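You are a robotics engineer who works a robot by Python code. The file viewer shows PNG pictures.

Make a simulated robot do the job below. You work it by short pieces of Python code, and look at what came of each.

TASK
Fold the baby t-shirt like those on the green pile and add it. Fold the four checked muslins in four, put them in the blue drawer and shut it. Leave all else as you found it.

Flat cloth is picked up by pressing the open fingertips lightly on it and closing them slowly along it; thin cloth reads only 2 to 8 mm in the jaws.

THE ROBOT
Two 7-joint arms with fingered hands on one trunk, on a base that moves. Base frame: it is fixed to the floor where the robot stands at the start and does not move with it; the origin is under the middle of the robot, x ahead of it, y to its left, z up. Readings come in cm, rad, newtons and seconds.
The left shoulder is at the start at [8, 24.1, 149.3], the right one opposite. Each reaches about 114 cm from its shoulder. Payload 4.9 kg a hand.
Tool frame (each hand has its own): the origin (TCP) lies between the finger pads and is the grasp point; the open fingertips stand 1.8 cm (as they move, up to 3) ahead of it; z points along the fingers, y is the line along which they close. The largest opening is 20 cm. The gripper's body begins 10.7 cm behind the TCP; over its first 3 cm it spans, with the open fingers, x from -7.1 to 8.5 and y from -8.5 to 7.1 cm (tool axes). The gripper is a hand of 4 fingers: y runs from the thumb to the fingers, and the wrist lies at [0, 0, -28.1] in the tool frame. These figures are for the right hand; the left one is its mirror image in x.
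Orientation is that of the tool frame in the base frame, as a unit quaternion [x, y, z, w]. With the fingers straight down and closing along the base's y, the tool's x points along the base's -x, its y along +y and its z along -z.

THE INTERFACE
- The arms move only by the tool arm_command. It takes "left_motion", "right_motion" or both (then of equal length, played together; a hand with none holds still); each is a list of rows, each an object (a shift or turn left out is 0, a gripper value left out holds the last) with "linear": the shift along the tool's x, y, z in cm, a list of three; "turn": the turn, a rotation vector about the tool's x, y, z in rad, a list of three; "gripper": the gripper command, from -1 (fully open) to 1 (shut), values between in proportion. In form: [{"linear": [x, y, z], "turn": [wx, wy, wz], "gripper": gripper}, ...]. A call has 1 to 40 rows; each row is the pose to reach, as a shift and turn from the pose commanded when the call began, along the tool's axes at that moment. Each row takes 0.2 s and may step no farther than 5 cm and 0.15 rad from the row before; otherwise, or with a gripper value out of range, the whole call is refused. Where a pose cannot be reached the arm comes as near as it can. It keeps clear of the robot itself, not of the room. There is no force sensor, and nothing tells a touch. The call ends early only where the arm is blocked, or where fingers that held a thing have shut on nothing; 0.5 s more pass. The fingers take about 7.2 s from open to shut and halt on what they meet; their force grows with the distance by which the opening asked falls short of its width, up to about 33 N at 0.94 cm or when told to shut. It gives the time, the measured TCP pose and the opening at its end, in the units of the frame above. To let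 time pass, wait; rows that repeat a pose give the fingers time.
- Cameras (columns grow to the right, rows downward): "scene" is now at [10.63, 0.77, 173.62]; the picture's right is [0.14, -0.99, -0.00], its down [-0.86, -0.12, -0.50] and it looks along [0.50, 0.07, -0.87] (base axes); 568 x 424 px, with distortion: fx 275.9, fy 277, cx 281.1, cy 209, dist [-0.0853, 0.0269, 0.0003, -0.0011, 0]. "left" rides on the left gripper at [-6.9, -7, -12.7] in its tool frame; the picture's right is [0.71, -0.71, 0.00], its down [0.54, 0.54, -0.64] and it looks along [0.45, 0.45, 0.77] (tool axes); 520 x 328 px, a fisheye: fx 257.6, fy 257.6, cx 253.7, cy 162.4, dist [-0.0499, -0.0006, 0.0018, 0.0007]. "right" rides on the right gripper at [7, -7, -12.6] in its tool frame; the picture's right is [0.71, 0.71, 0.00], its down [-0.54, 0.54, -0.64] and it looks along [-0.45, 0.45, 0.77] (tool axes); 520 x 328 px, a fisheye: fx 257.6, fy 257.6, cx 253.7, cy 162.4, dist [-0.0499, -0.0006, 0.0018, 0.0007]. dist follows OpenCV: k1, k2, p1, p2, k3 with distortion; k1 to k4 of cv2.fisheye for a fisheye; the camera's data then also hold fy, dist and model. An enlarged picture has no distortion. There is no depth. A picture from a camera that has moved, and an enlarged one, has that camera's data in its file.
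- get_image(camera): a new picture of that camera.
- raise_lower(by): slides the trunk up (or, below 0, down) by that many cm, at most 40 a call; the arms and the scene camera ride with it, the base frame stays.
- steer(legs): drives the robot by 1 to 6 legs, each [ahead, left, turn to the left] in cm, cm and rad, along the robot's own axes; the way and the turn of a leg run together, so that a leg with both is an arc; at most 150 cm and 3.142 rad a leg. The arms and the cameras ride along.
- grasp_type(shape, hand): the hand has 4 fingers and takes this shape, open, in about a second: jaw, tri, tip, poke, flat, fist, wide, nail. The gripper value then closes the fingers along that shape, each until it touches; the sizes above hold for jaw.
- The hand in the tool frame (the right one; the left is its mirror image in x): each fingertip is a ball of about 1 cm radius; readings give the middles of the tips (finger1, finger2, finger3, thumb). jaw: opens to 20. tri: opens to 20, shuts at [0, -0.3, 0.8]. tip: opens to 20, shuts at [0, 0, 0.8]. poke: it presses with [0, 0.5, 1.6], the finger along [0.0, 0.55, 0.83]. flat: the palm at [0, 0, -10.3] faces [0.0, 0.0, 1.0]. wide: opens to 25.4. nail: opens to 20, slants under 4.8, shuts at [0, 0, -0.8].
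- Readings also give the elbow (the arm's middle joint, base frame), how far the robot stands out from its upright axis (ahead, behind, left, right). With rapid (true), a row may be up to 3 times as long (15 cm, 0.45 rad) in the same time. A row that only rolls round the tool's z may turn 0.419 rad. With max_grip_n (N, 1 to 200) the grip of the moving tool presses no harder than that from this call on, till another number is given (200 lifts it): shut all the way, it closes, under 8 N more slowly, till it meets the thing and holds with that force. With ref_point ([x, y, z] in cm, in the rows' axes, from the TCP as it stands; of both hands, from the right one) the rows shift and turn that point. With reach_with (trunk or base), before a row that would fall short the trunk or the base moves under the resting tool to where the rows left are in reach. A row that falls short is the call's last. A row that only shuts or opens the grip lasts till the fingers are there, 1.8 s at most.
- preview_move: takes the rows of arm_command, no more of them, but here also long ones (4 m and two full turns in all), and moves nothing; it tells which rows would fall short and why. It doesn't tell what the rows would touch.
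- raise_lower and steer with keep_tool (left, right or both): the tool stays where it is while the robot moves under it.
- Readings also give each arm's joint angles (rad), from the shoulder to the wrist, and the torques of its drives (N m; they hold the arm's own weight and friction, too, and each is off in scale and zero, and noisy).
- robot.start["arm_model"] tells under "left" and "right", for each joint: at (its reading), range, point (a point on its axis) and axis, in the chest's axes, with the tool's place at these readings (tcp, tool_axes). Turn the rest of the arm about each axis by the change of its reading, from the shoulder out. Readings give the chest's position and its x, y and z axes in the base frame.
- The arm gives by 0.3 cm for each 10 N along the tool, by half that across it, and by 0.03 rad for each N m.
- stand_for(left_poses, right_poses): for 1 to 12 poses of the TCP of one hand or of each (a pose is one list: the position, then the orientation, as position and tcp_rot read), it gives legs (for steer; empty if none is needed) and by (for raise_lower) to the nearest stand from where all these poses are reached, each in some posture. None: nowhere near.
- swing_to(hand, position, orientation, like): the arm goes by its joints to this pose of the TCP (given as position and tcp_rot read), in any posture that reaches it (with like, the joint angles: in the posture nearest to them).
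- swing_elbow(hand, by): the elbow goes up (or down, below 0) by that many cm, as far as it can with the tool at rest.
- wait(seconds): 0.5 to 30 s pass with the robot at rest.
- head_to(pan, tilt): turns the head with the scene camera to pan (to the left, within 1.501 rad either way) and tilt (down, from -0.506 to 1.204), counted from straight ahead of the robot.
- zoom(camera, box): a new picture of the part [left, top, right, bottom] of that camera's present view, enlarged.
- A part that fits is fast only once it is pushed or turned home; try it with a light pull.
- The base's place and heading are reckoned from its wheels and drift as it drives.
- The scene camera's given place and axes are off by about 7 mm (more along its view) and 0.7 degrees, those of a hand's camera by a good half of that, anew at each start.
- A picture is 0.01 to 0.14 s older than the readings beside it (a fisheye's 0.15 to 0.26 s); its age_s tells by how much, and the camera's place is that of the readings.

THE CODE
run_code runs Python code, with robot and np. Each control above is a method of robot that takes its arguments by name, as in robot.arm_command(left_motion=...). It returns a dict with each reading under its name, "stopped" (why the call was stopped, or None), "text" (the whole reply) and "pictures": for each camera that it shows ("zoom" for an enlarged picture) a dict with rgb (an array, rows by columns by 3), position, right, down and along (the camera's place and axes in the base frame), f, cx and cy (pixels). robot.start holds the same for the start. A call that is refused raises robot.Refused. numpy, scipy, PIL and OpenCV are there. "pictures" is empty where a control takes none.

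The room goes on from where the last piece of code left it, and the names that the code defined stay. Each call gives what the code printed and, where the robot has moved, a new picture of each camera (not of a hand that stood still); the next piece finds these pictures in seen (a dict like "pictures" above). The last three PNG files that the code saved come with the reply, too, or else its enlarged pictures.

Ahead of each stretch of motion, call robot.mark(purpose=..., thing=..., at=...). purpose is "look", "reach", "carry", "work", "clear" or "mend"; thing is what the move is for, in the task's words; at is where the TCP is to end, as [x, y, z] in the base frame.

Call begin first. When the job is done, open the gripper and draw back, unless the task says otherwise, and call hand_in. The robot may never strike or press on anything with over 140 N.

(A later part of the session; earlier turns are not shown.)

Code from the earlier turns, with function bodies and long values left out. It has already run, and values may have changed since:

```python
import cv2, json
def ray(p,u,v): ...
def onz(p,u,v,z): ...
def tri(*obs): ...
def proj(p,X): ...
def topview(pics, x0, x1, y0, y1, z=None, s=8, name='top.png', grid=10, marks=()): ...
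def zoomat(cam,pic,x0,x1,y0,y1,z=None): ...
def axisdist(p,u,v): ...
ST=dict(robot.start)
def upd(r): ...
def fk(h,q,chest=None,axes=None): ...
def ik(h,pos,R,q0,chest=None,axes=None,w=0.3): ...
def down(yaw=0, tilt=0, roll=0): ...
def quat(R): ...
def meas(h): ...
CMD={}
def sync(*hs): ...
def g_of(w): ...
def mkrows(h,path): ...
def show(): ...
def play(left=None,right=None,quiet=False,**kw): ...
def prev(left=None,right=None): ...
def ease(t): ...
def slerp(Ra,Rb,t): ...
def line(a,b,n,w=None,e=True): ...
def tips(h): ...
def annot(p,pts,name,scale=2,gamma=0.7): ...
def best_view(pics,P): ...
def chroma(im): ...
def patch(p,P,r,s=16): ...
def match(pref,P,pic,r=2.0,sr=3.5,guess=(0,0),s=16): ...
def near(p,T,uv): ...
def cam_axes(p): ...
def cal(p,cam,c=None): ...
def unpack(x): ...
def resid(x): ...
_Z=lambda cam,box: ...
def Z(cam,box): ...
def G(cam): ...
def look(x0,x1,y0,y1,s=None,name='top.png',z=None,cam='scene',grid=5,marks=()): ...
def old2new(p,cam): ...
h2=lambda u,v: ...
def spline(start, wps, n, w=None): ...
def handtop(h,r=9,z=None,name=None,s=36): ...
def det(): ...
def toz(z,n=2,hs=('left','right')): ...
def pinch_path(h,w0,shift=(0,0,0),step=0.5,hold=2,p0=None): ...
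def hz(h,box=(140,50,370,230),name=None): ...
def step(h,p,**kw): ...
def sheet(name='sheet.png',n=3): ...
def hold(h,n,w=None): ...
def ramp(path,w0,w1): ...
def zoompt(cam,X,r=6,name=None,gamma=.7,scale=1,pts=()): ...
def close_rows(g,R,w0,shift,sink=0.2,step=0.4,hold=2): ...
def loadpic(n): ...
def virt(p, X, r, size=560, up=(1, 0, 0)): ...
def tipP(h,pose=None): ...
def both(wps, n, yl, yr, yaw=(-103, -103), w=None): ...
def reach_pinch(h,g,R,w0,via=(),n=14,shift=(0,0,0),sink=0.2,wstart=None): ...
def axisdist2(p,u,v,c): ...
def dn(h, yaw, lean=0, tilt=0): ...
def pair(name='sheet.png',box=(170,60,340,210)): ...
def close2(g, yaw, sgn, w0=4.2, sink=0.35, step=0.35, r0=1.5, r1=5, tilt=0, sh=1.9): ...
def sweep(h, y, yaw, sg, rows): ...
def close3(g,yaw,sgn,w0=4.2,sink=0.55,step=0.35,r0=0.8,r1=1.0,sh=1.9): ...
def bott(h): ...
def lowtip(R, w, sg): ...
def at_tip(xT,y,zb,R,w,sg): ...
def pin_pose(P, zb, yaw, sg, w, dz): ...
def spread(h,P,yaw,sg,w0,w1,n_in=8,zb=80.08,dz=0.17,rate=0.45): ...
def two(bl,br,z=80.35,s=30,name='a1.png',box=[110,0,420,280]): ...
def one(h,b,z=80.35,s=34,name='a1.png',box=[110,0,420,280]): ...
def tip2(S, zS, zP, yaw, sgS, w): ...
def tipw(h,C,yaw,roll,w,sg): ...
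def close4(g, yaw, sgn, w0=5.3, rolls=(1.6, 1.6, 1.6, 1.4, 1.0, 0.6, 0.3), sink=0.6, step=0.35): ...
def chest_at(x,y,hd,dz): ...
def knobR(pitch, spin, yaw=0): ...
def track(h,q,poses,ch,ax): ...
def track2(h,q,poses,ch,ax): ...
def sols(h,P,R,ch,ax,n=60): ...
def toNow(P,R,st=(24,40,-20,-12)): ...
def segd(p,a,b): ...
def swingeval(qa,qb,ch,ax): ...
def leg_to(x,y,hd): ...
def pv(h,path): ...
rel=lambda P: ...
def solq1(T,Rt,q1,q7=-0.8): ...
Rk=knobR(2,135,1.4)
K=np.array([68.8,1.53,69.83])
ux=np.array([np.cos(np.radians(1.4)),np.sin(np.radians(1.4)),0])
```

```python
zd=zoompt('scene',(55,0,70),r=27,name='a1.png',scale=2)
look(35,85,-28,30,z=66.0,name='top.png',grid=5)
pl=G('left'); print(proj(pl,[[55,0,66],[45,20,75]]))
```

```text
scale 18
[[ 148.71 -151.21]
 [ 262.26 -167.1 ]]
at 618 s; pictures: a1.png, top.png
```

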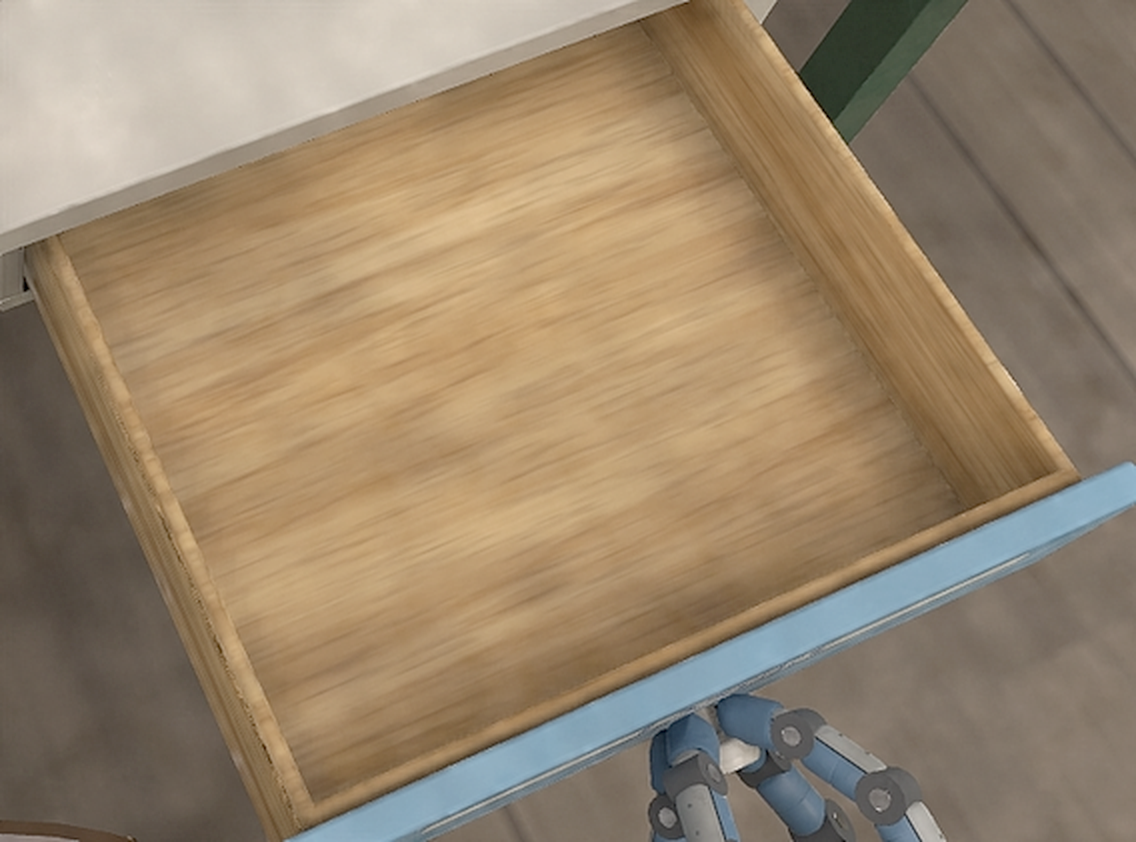

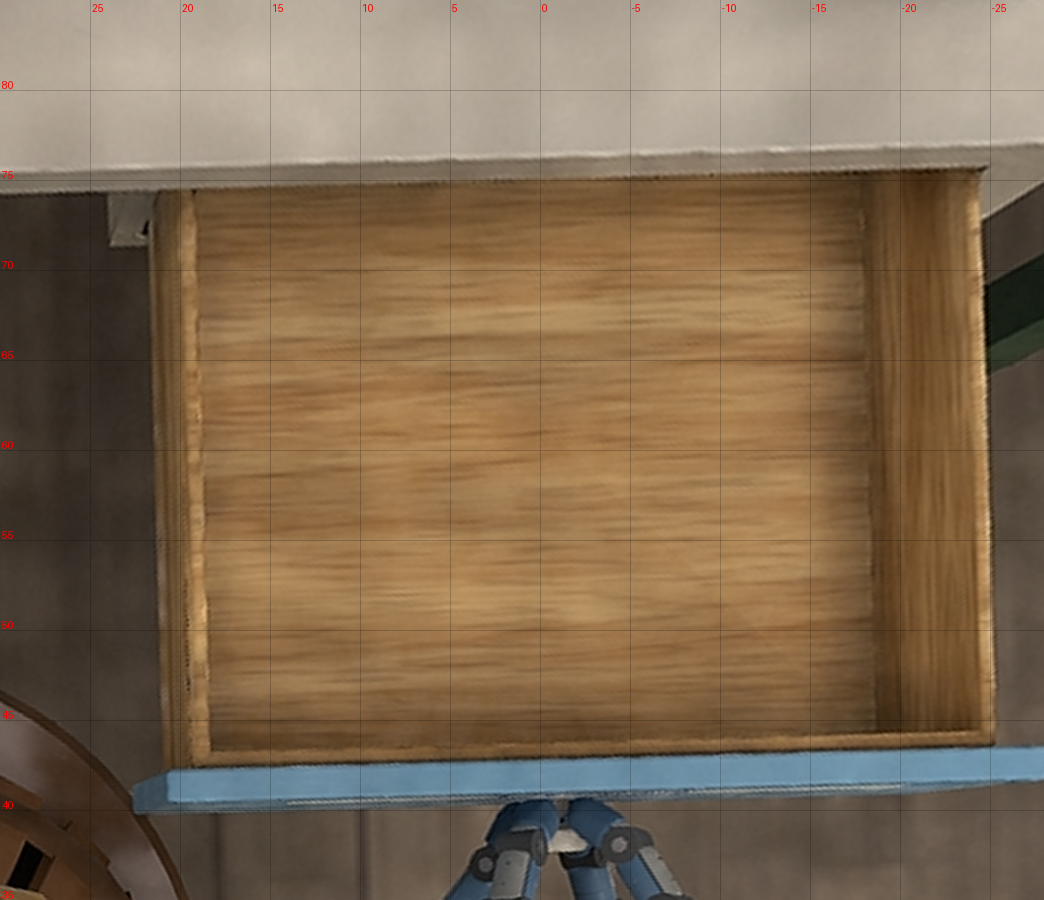

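```python
print(pv('right',[(K-ux*s,Rk,0) for s in (34,37)]))
YD=-88.6
for x0,x1 in ((65,53),(39,50)):
    print(pv('left',[(np.array([66,20,100.]),down(YD),0),(np.array([x0,1.2,92.]),down(YD),0),(np.array([x0,1.2,81.]),down(YD),0),(np.array([x1,1.2,68.]),down(YD),0)]))
pc=G('scene')['position']; print(pc)
k=(pc[1]-0.9)/(pc[1]+3.0); print('wall top',pc[2]-k*(pc[2]-66),'half',21.4*k,'xf',pc[0]+(43.7-pc[0])*k)
yw=0.9-21.4*k; print('floor',pc[2]-(pc[1]-yw)/(pc[1]+18.65)*(pc[2]-66))
```

```text
every row is in reach
every row is in reach
every row is in reach
[ 35.22  36.58 161.45]
wall top 75.40599244066851 half 19.291254249689054 xf 42.86393869121222
floor 66.44720624686755
at 618 s; pictures: scene
```

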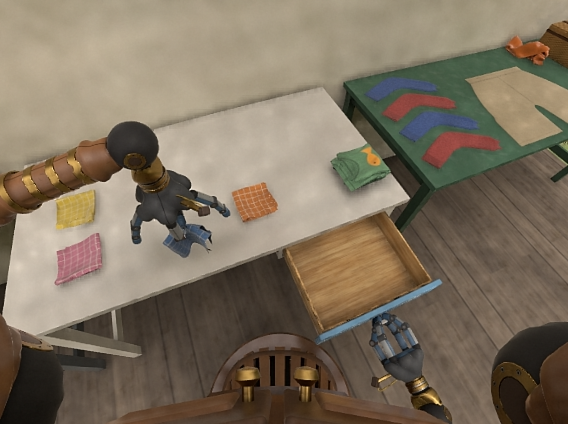

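```python
robot.mark(purpose="work",thing="blue drawer",at=[float(v) for v in K-ux*37])
for s in (33,35,37):
    r=play(right=line(CMD['right'],(K-ux*s,Rk),3,0.0,e=False),quiet=True)
    e=(meas('right')[0]-(K-ux*s))@ux; print(s,round(e,2),ST['right_width'],r['stopped'])
    if e>1.0 or r['stopped']: break
show(); zs=zoompt('scene',(54,1,70),r=34,name='a1.png')
```

```text
SHORT ['right']
clock: 618.5
left_position: [75.53, 48.58, 99.95]
left_tcp_rot: [0.709, 0.705, -0.001, -0.002]
left_width: 1.63
left_shape: tip
left_fingertips: [[-11.48, 0.01, 0.61], [-0.16, 0.78, 0.35], [11.56, 0.0, 0.7], [-0.1, -1.37, 0.51]]
left_joint angles: [1.203, 1.258, -1.689, 2.436, 1.278, -1.735, 1.573]
left_joint torques: [0.36, 23.71, 11.36, 4.33, -0.08, -0.2, 0.1]
left_elbow: [71.3, 89.5, 122.8]
right_position: [38.17, 0.78, 69.9]
right_tcp_rot: [0.659, 0.289, 0.645, 0.258]
right_width: 2.29
right_shape: jaw
right_fingertips: [[1.5, 0.04, 0.58], [-0.16, 1.65, 0.55], [-1.81, -0.02, 0.59], [-0.01, -1.77, 0.58]]
right_joint angles: [0.145, -0.73, 0.461, 1.473, 2.239, -1.248, -1.559]
right_joint torques: [5.16, -39.15, 19.35, -1.48, 2.24, -3.58, 0.21]
right_elbow: [-0.8, 26.2, 101.2]
right joints allow a turn about the tool's z of: [4.887, -0.175]
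trunk travel left (down, up): [-38.8, 45.2]
robot x, y, heading: [24.7, 40.22, -0.352]
stands out: [52.0, 30.0, 70.0, 50.0]
chest position: [25.31, 40.31, 137.0]
chest axes: [[0.9399, -0.3413, -0.0051], [0.3413, 0.94, -0.0016], [0.0053, -0.0003, 1.0]]
head pan, tilt: [0.0, 1.0]
left pos [75.53 48.58 99.95] err [ 0.24  0.06 -0.14] w 1.63 q [ 1.2   1.26 -1.69  2.44  1.28 -1.74  1.57] elb [71.3, 89.5, 122.8]
right pos [38.17  0.78 69.9 ] err [2.36 0.06 0.07] w 2.29 q [ 0.14 -0.73  0.46  1.47  2.24 -1.25 -1.56] elb [-0.8, 26.2, 101.2]
33 2.36 2.29 None
left pos [75.53 48.58 99.95] err [ 0.24  0.06 -0.14] w 1.63 q [ 1.2   1.26 -1.69  2.44  1.28 -1.74  1.57] elb [71.3, 89.5, 122.8]
right pos [38.17  0.78 69.9 ] err [0. 0. 0.] w 2.29 q [ 0.14 -0.73  0.46  1.47  2.24 -1.25 -1.56] elb [-0.8, 26.2, 101.2]
at 619 s; pictures: scene, right, a1.png
```

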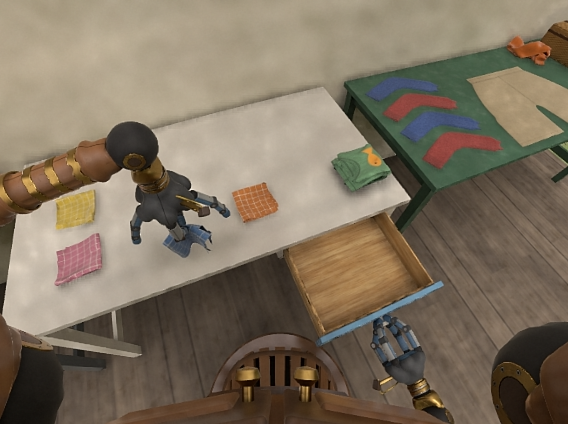

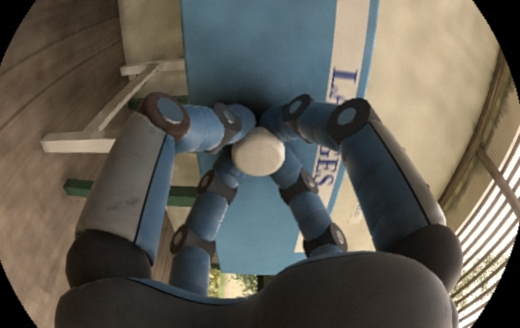

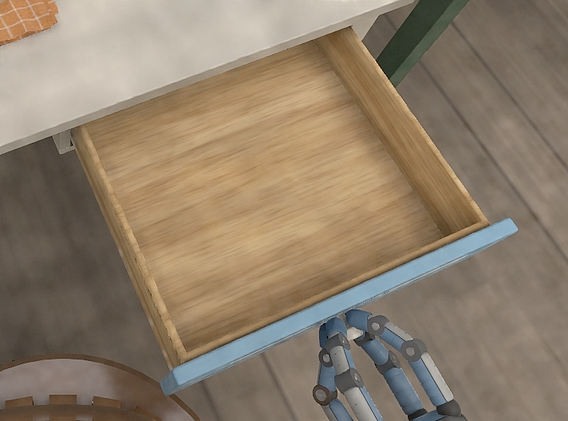

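```python
CMD['right']=(K-ux*33,Rk)
robot.mark(purpose="work",thing="blue drawer",at=[float(v) for v in K-ux*30.4])
r=play(right=line(CMD['right'],(K-ux*30.4,Rk),3,0.0)); det(); print(ST['robot x, y, heading'],ST['chest position'])
sync('left')
look(35,85,-28,30,z=75.4,name='top.png',grid=5)
```

```text
left pos [ 75.29  48.46 100.02] err [ 0.   -0.06 -0.07] w 1.63 q [ 1.2   1.26 -1.69  2.43  1.28 -1.73  1.57] elb [71.4, 89.4, 122.8]
right pos [38.21  0.77 69.89] err [-0.2  -0.02  0.06] w 2.29 q [ 0.14 -0.73  0.45  1.48  2.24 -1.23 -1.56] elb [-1.01, 26.1, 101.2]
  left cmd z 100.09 meas z 100.02 w 1.63 tips [-0.16  0.78  0.35] [-0.1  -1.37  0.51] tq [-0.11 23.29 11.38  4.08  0.01 -0.1   0.07]
  right cmd z 69.83 meas z 69.89 w 2.29 tips [-0.16  1.65  0.55] [-0.01 -1.77  0.58] tq [ -0.3  -11.91   4.41   9.84   2.17  -1.98   0.24]
[24.57, 40.34, -0.352] [24.68, 40.38, 137.0]
scale 18
at 620 s; pictures: scene, top.png
```

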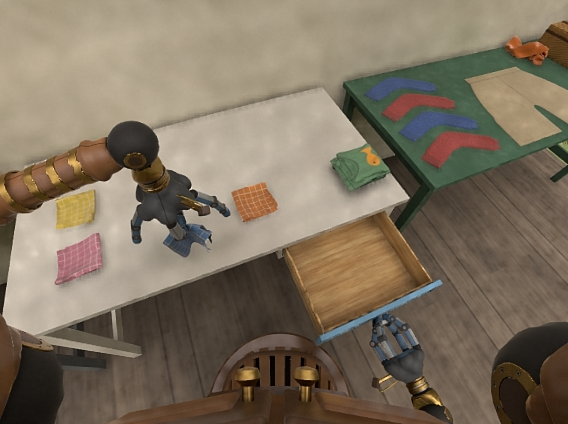

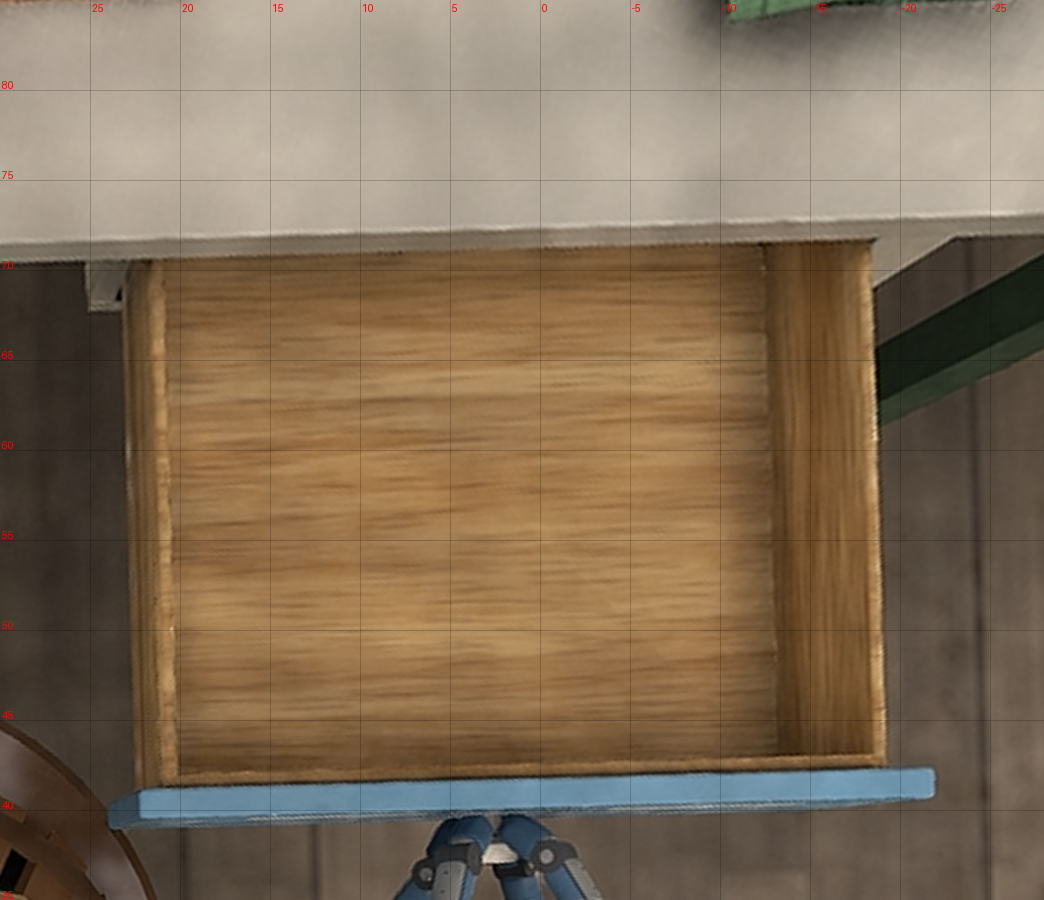

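```python
RD=down(YD)
Lp=spline(CMD['left'],[((66,26,98),RD),((64.3,7,91),RD),((64.8,1.2,84),RD)],22,0.0)
print(pv('left',Lp))
robot.mark(purpose="carry",thing="blue checked muslin",at=[64.8,1.2,84])
r=play(left=Lp,max_grip_n=11)
zs=zoompt('scene',(63,1,77),r=18,name='a1.png',scale=2); zl=Z('left',(150,0,370,220)); annot(zl,[],'a2.png',scale=2)
```

```text
every row is in reach
left pos [64.89  1.21 84.  ] err [0.09 0.01 0.  ] w 1.63 q [-0.04  1.12 -1.63  1.51  1.12 -1.49  1.96] elb [75.8, 41.0, 117.3]
right pos [38.23  0.77 69.87] err [-0.18 -0.02  0.04] w 2.33 q [ 0.14 -0.73  0.45  1.48  2.25 -1.23 -1.56] elb [-1.01, 26.1, 101.2]
at 626 s; pictures: scene, left, a1.png, a2.png
```

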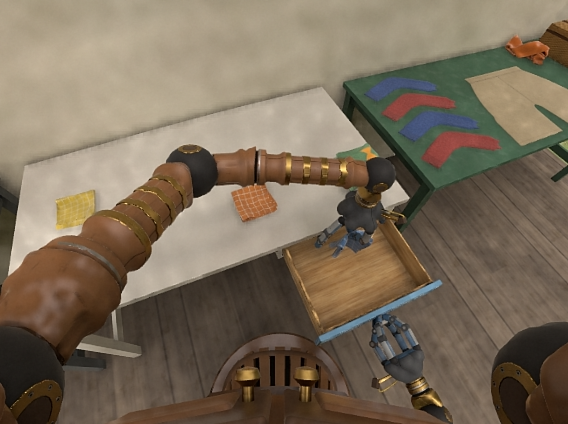

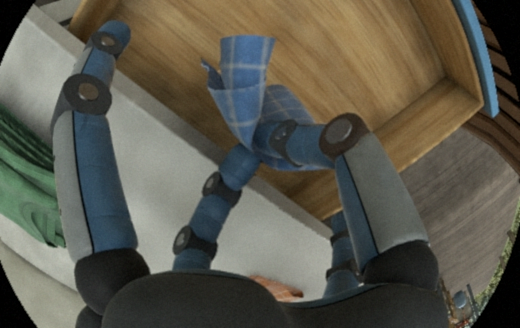

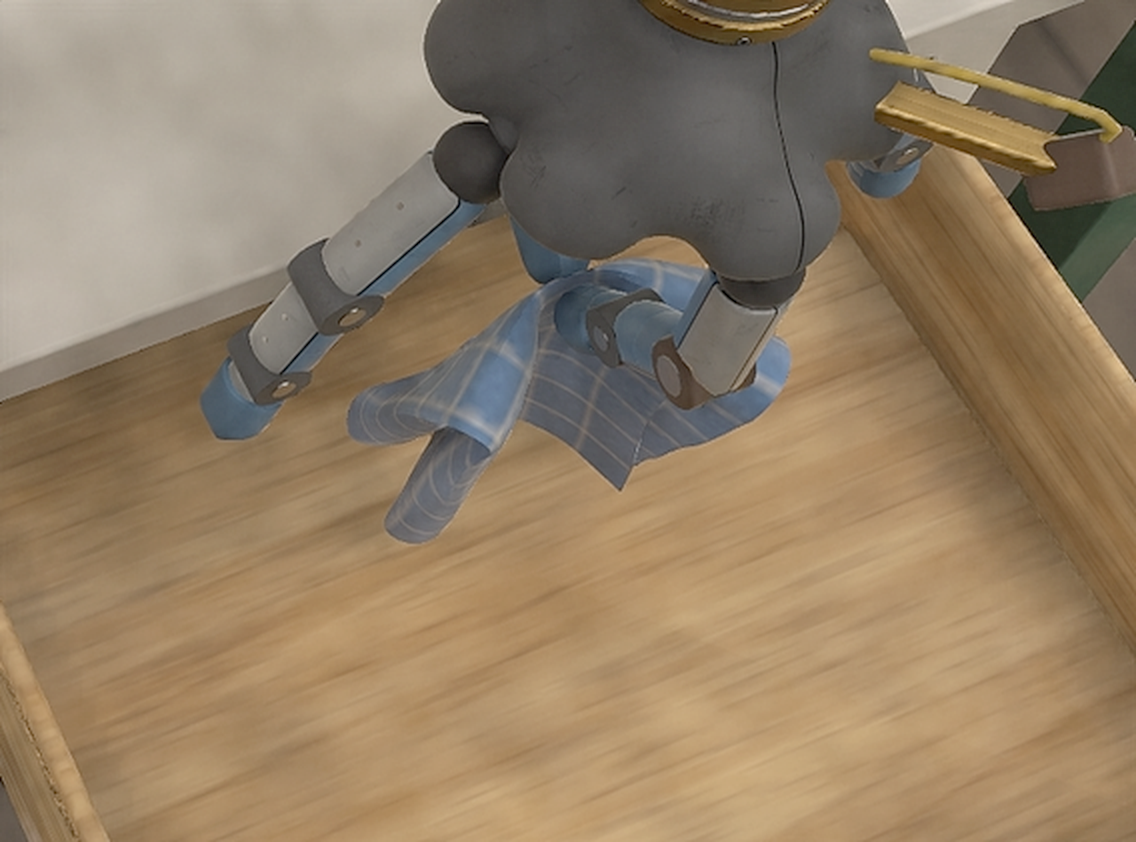

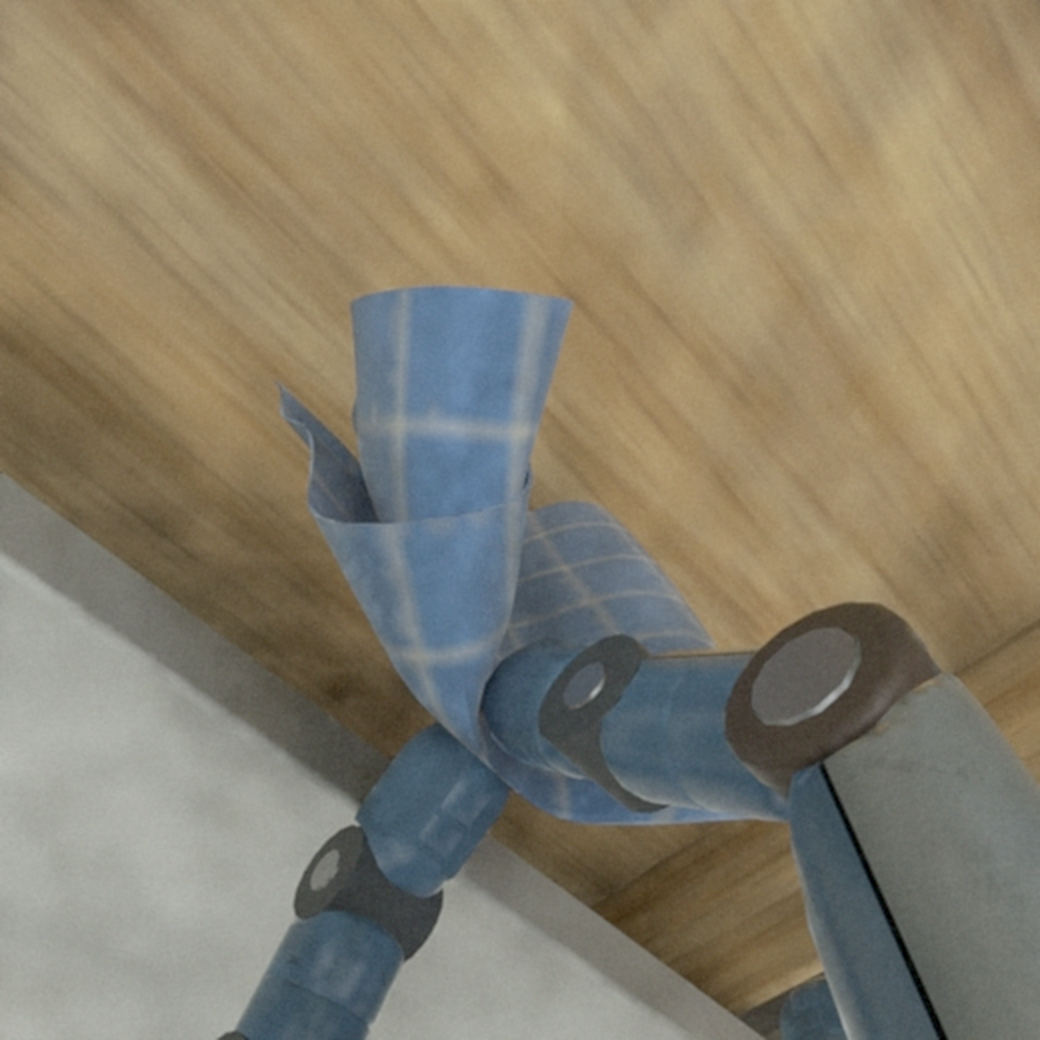

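```python
def samp(p,X):
    uv=proj(p,X.reshape(-1,3)).astype(np.float32); g=cv2.cvtColor(p['rgb'],cv2.COLOR_RGB2GRAY).astype(np.float32)
    return cv2.remap(g,uv[:,0].reshape(X.shape[:2]),uv[:,1].reshape(X.shape[:2]),cv2.INTER_LINEAR)
def hp(a): a=cv2.GaussianBlur(a,(0,0),1.2); return a-cv2.GaussianBlur(a,(0,0),8)
def sweep(p1,p2,box,zs):
    xs,ys=np.meshgrid(np.arange(box[0],box[1],.1),np.arange(box[2],box[3],.1),indexing='ij'); out=[]
    for z in zs:
        X=np.stack([xs,ys,np.full_like(xs,z)],-1); a,b=hp(samp(p1,X)),hp(samp(p2,X)); out.append(np.corrcoef(a.ravel(),b.ravel())[0,1])
    return np.array(out)
pl=G('left'); zl2=Z('left',(270,0,470,130)); zs2=zoompt('scene',(53,3,66.4),r=14,name='a1.png')
zz=np.arange(64,69,.1)
for box in ((49,56,-2,8),(52,58,2,12)):
    s=sweep(zs2,pl,box,zz); print(box,zz[s.argmax()].round(2),s.max().round(2))
o,d=ray(pl,452,92); print('corner ray',[ (o+d*(z-o[2])/d[2]).round(1) for z in (65.5,66.4,67.3)])
annot(pl,[],'a2.png',scale=2)
```

```text
(49, 56, -2, 8) 66.5 0.19
(52, 58, 2, 12) 66.5 0.86
corner ray [array([41.2, 24.6, 65.5]), array([41.7, 23.7, 66.4]), array([42.2, 22.8, 67.3])]
at 626 s; pictures: a1.png, a2.png
```

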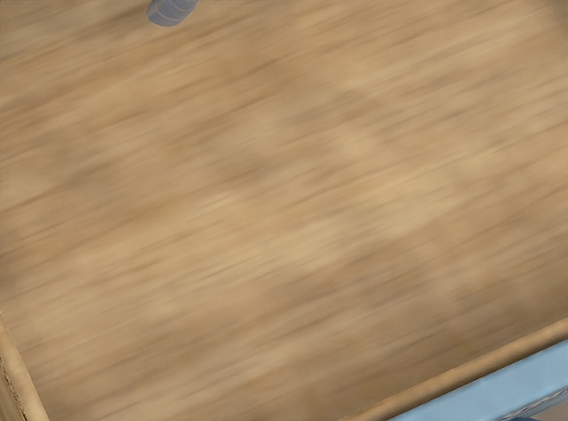

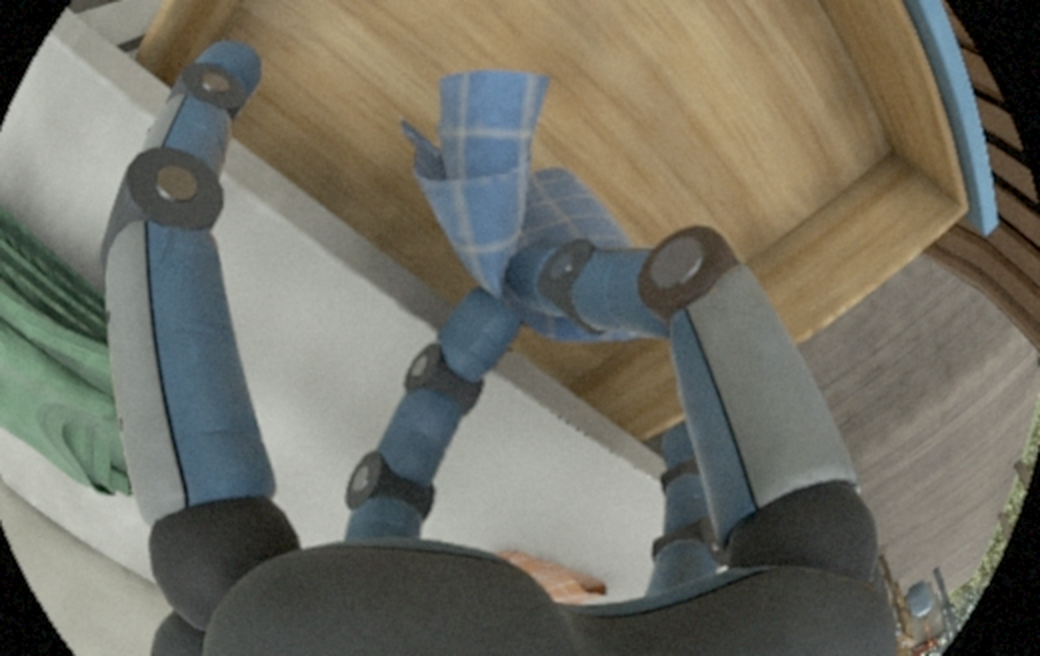

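```python
ZF=66.5
Lp=spline(CMD['left'],[((66.3,1.2,82.3),down(YD,0,-22)),((66.3,1.2,79.8),down(YD,0,-33))],8,0.0)
print(pv('left',Lp))
robot.mark(purpose="carry",thing="blue checked muslin",at=[53,1.2,68.5])
r=play(left=Lp)
zs=zoompt('scene',(65,1,73),r=18,name='a1.png',scale=2); zl=Z('left',(150,0,370,220)); annot(zl,[],'a2.png',scale=1)
```

```text
every row is in reach
left pos [66.35  1.2  79.79] err [ 0.05  0.   -0.01] w 1.63 q [-0.25  1.15 -1.87  1.49  0.72 -1.64  2.3 ] elb [71.4, 34.2, 117.69]
right pos [38.23  0.77 69.87] err [-0.18 -0.02  0.04] w 2.29 q [ 0.14 -0.73  0.45  1.48  2.25 -1.23 -1.56] elb [-1.0, 26.2, 101.2]
at 628 s; pictures: scene, left, a1.png, a2.png
```

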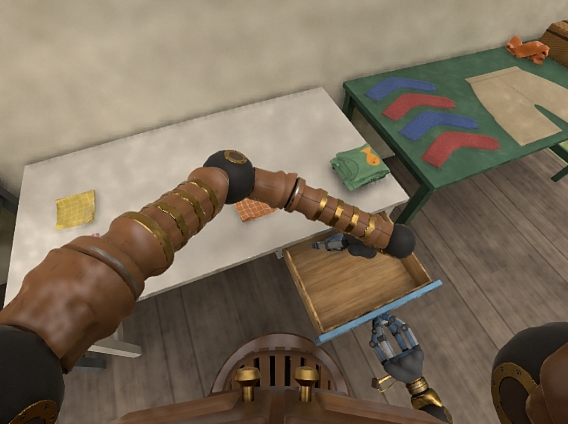

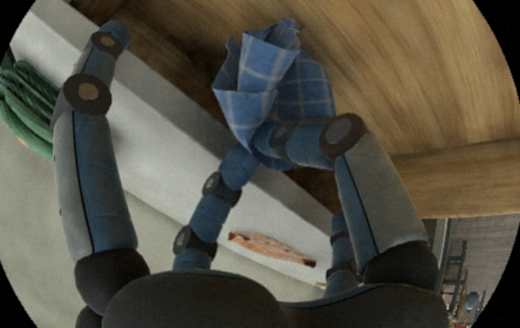

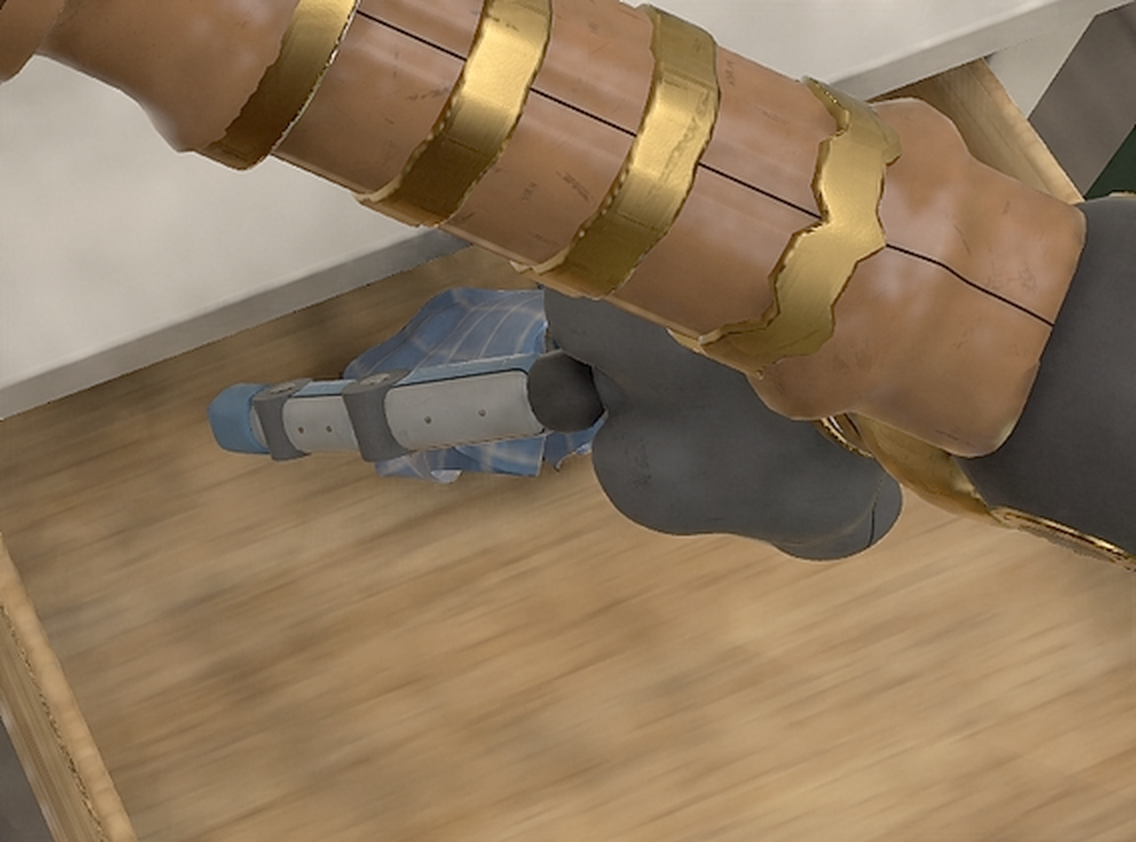

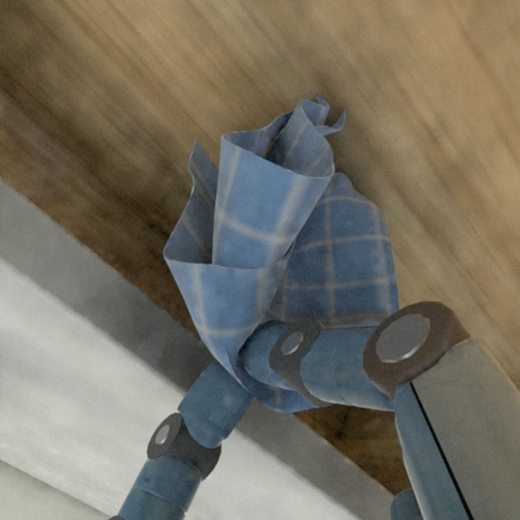

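```python
Lp=spline(CMD['left'],[((61,1.15,79.1),down(YD,0,-25)),((56.3,1.05,76.6),down(YD,0,-13)),((53.2,1,72.6),down(YD,0,-2)),((52.5,1,69.6),down(YD,0,3))],16,0.0)
print(pv('left',Lp))
r=play(left=Lp)
zs=zoompt('scene',(57,1,68),r=15,name='a1.png',scale=2); zl=Z('left',(130,0,390,230)); annot(zl,[],'a2.png',scale=2)
```

```text
every row is in reach
left pos [52.55  0.97 69.57] err [ 0.05 -0.03 -0.03] w 1.63 q [-0.2   0.92 -1.7   1.35  1.   -1.31  2.04] elb [68.3, 38.3, 109.6]
right pos [38.23  0.77 69.87] err [-0.18 -0.02  0.04] w 2.29 q [ 0.14 -0.73  0.45  1.48  2.25 -1.23 -1.56] elb [-1.0, 26.2, 101.2]
at 632 s; pictures: scene, left, a1.png, a2.png
```

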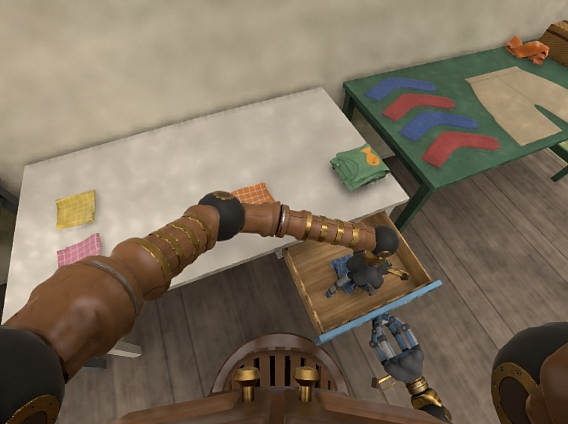

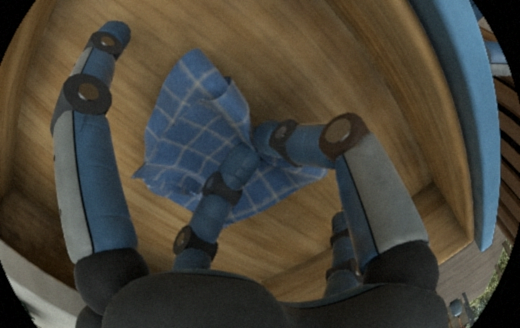

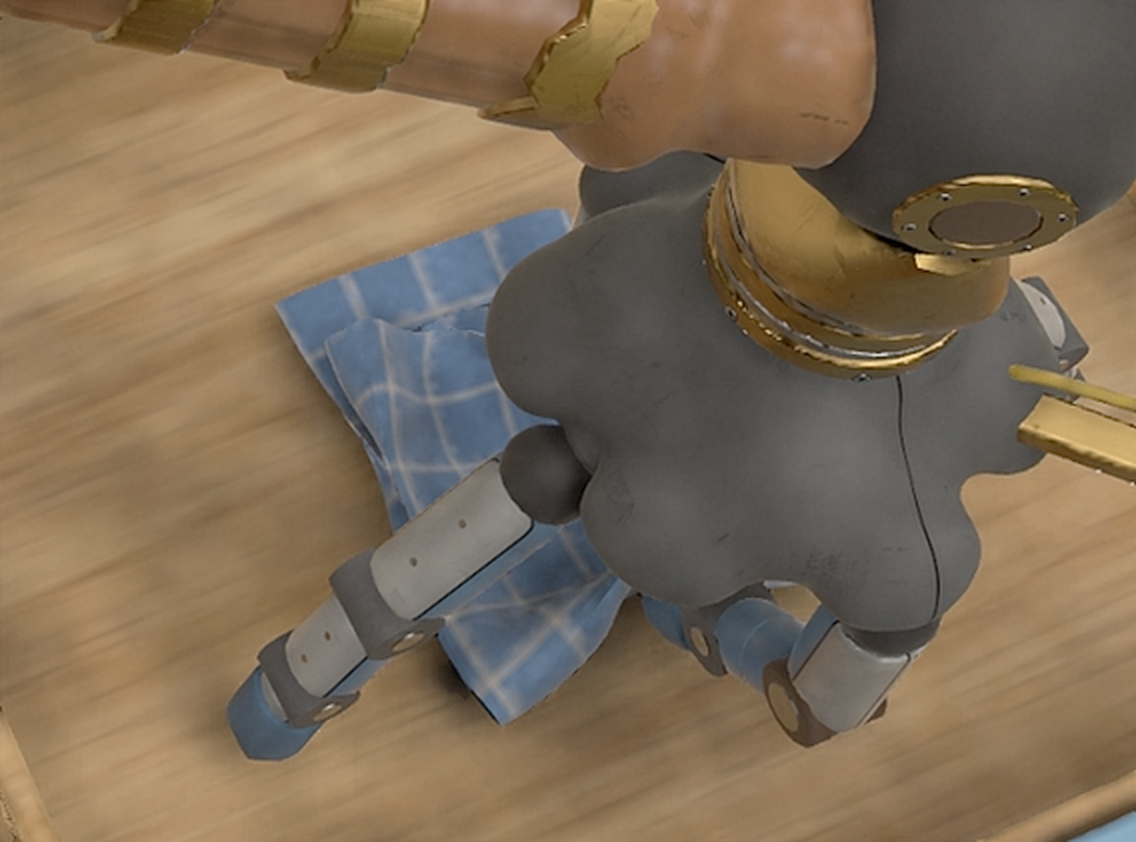

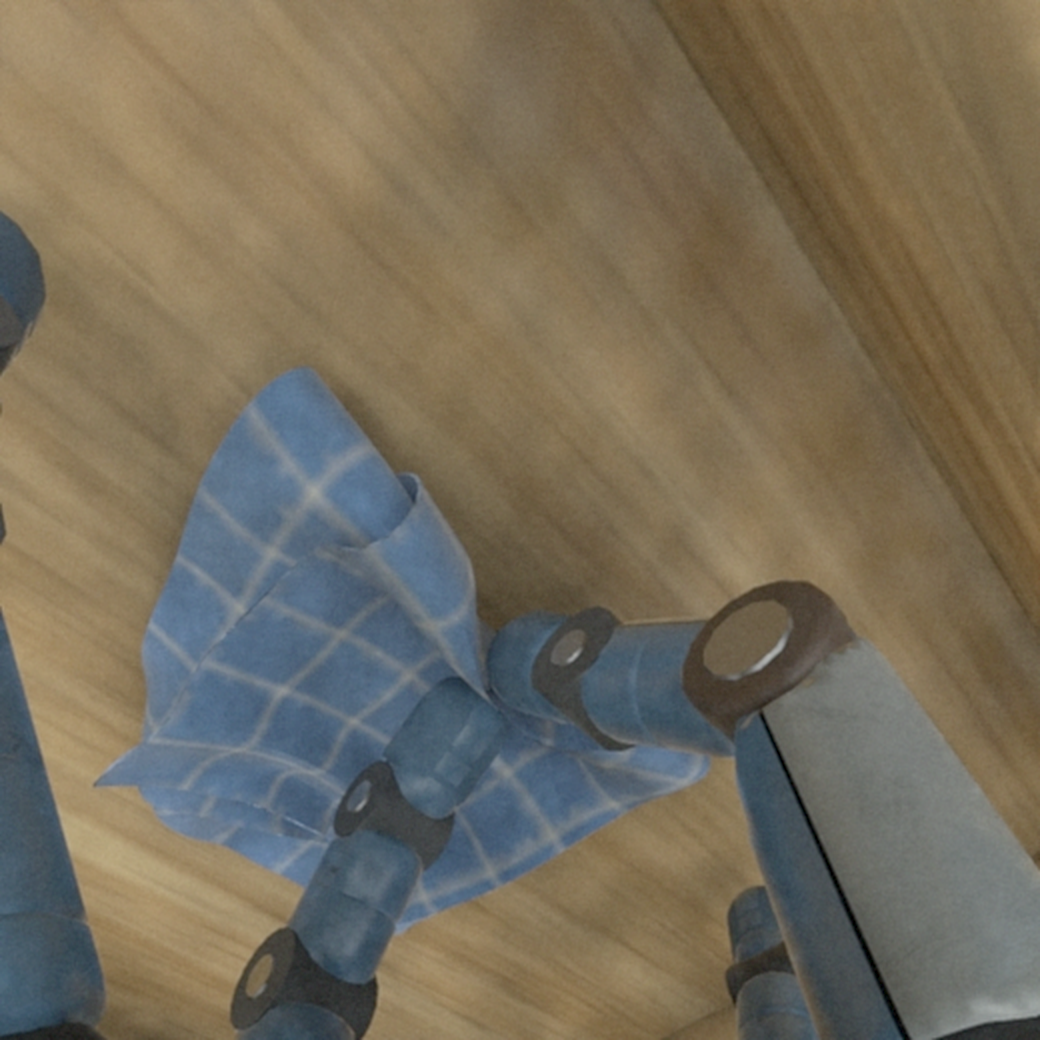

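```python
zs=zoompt('scene',(63,5,67.5),r=5,name='a1.png',scale=2); zl=Z('left',(120,130,240,240)); annot(zl,[],'a2.png',scale=2)
one('left',(44,72,-14,16),z=67.0,name='top.png',s=32,box=[110,20,420,280])
```

```text
at 632 s; pictures: a1.png, a2.png, top.png
```

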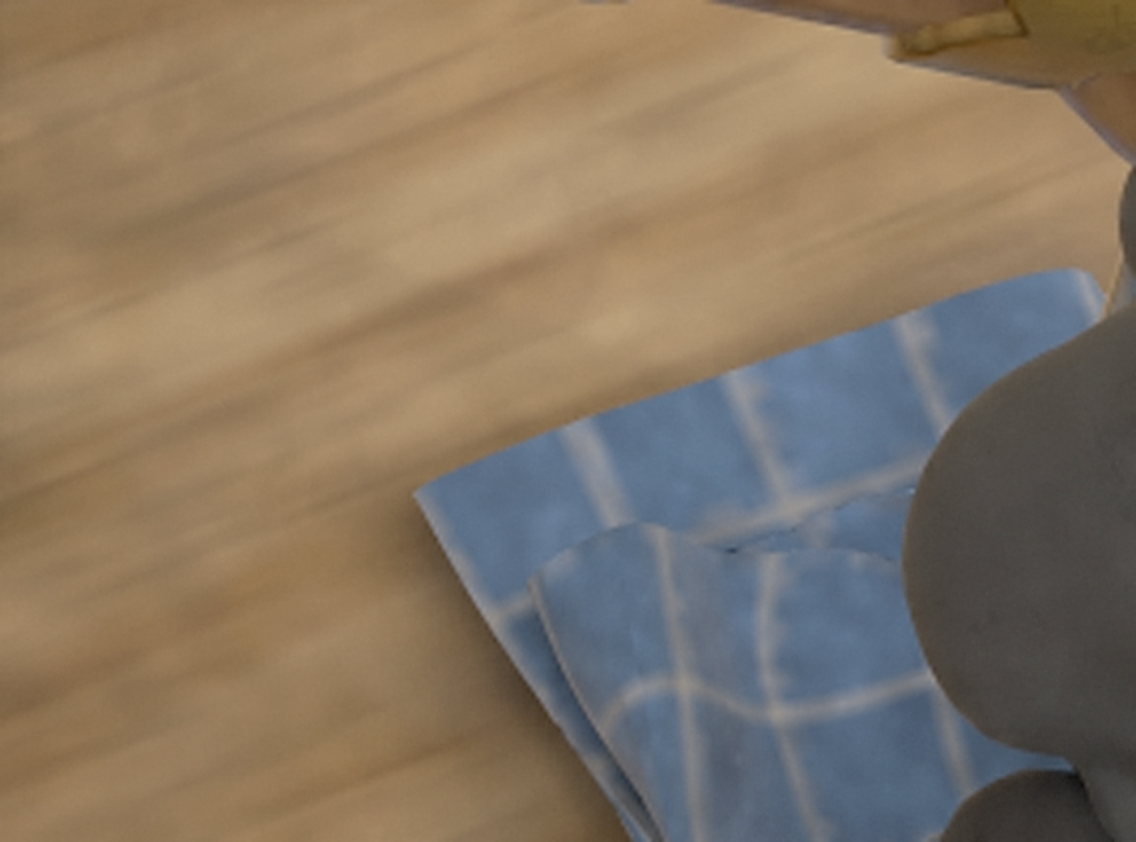

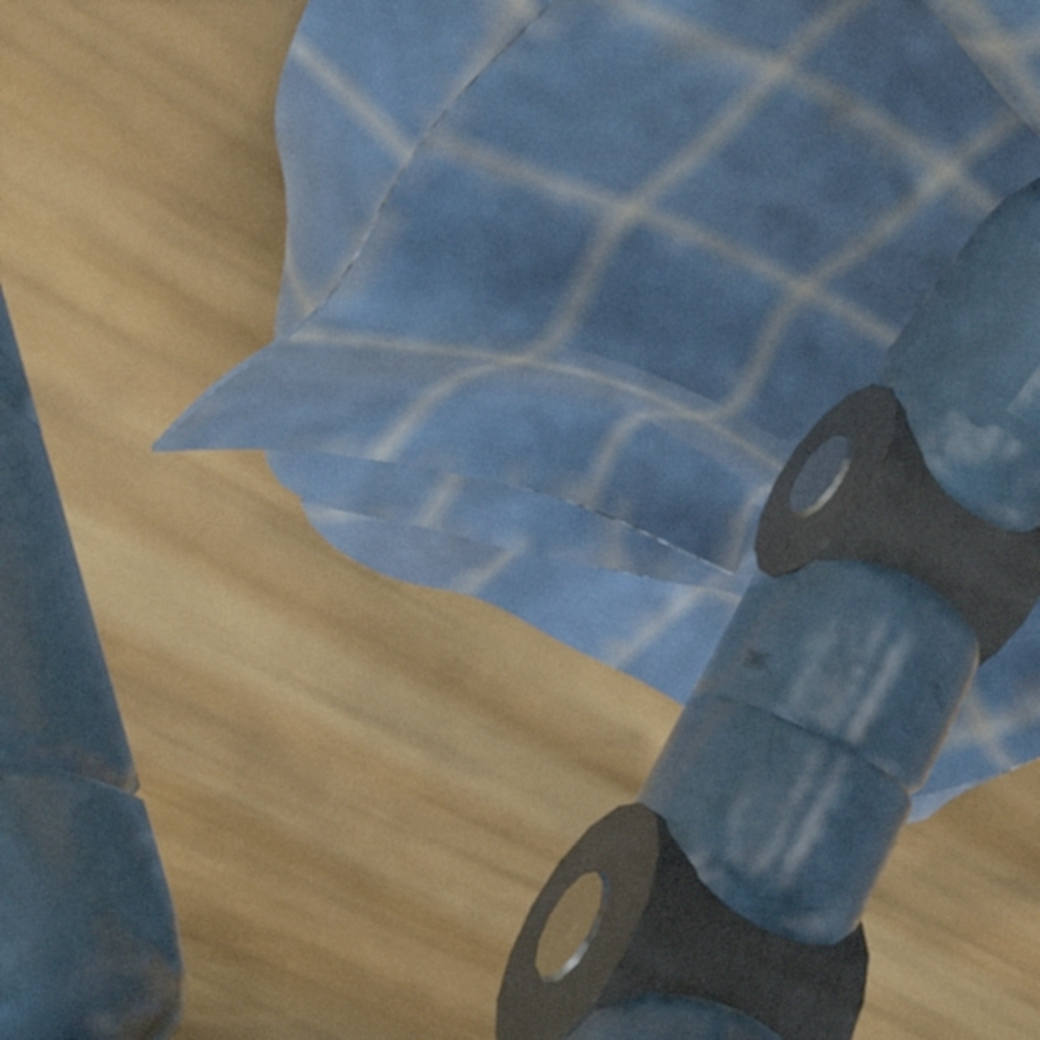

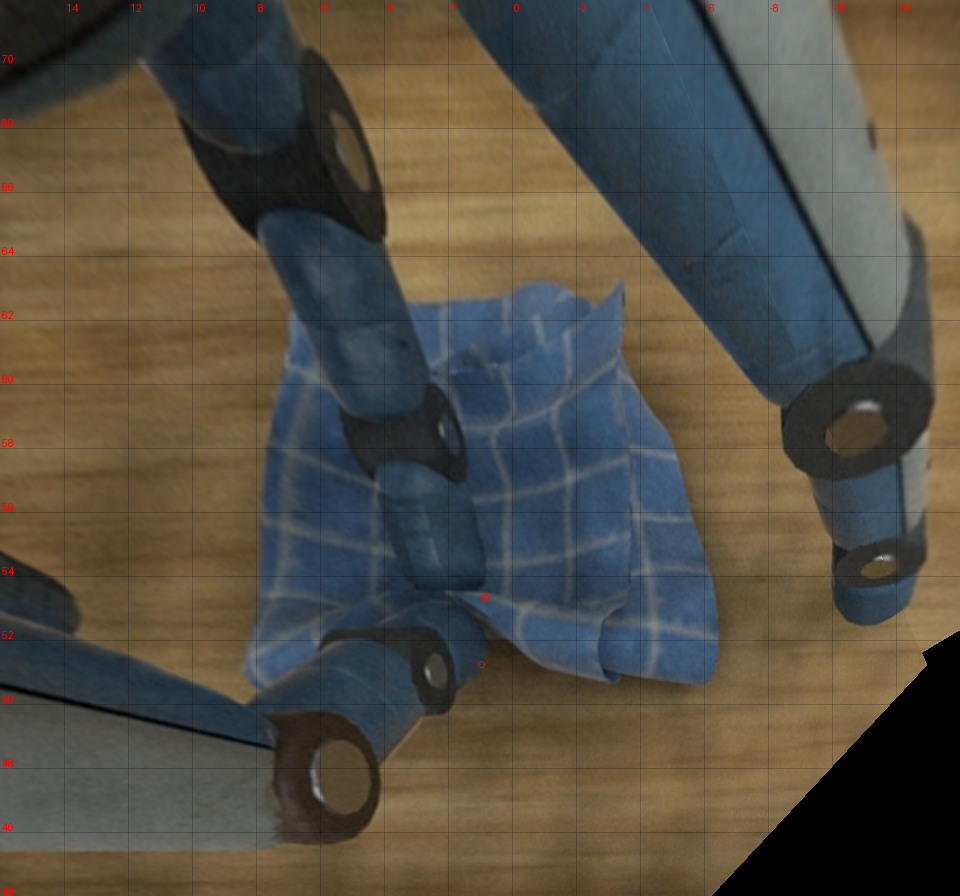

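```python
Lp=spline(CMD['left'],[((51.3,3.5,70.6),down(-97,0,8)),((50.6,7.0,70.6),down(-108,0,14))],10,0.0)
print(pv('left',Lp))
robot.mark(purpose="mend",thing="blue checked muslin",at=[50.6,7,70.6])
r=play(left=Lp)
zs=zoompt('scene',(54,3,68),r=15,name='a1.png',scale=2); zl=Z('left',(110,0,390,250)); annot(zl,[],'a2.png',scale=2)
one('left',(44,72,-12,18),z=67.0,name='top.png',s=30,box=[110,20,420,280])
```

```text
every row is in reach
left pos [50.66  6.96 70.59] err [ 0.06 -0.04 -0.01] w 1.52 q [-0.07  0.92 -1.76  1.45  1.18 -1.33  1.64] elb [70.7, 42.4, 109.3]
right pos [38.23  0.77 69.87] err [-0.18 -0.02  0.04] w 2.33 q [ 0.14 -0.73  0.45  1.48  2.24 -1.23 -1.56] elb [-1.0, 26.09, 101.2]
at 635 s; pictures: scene, left, a1.png, a2.png, top.png
```

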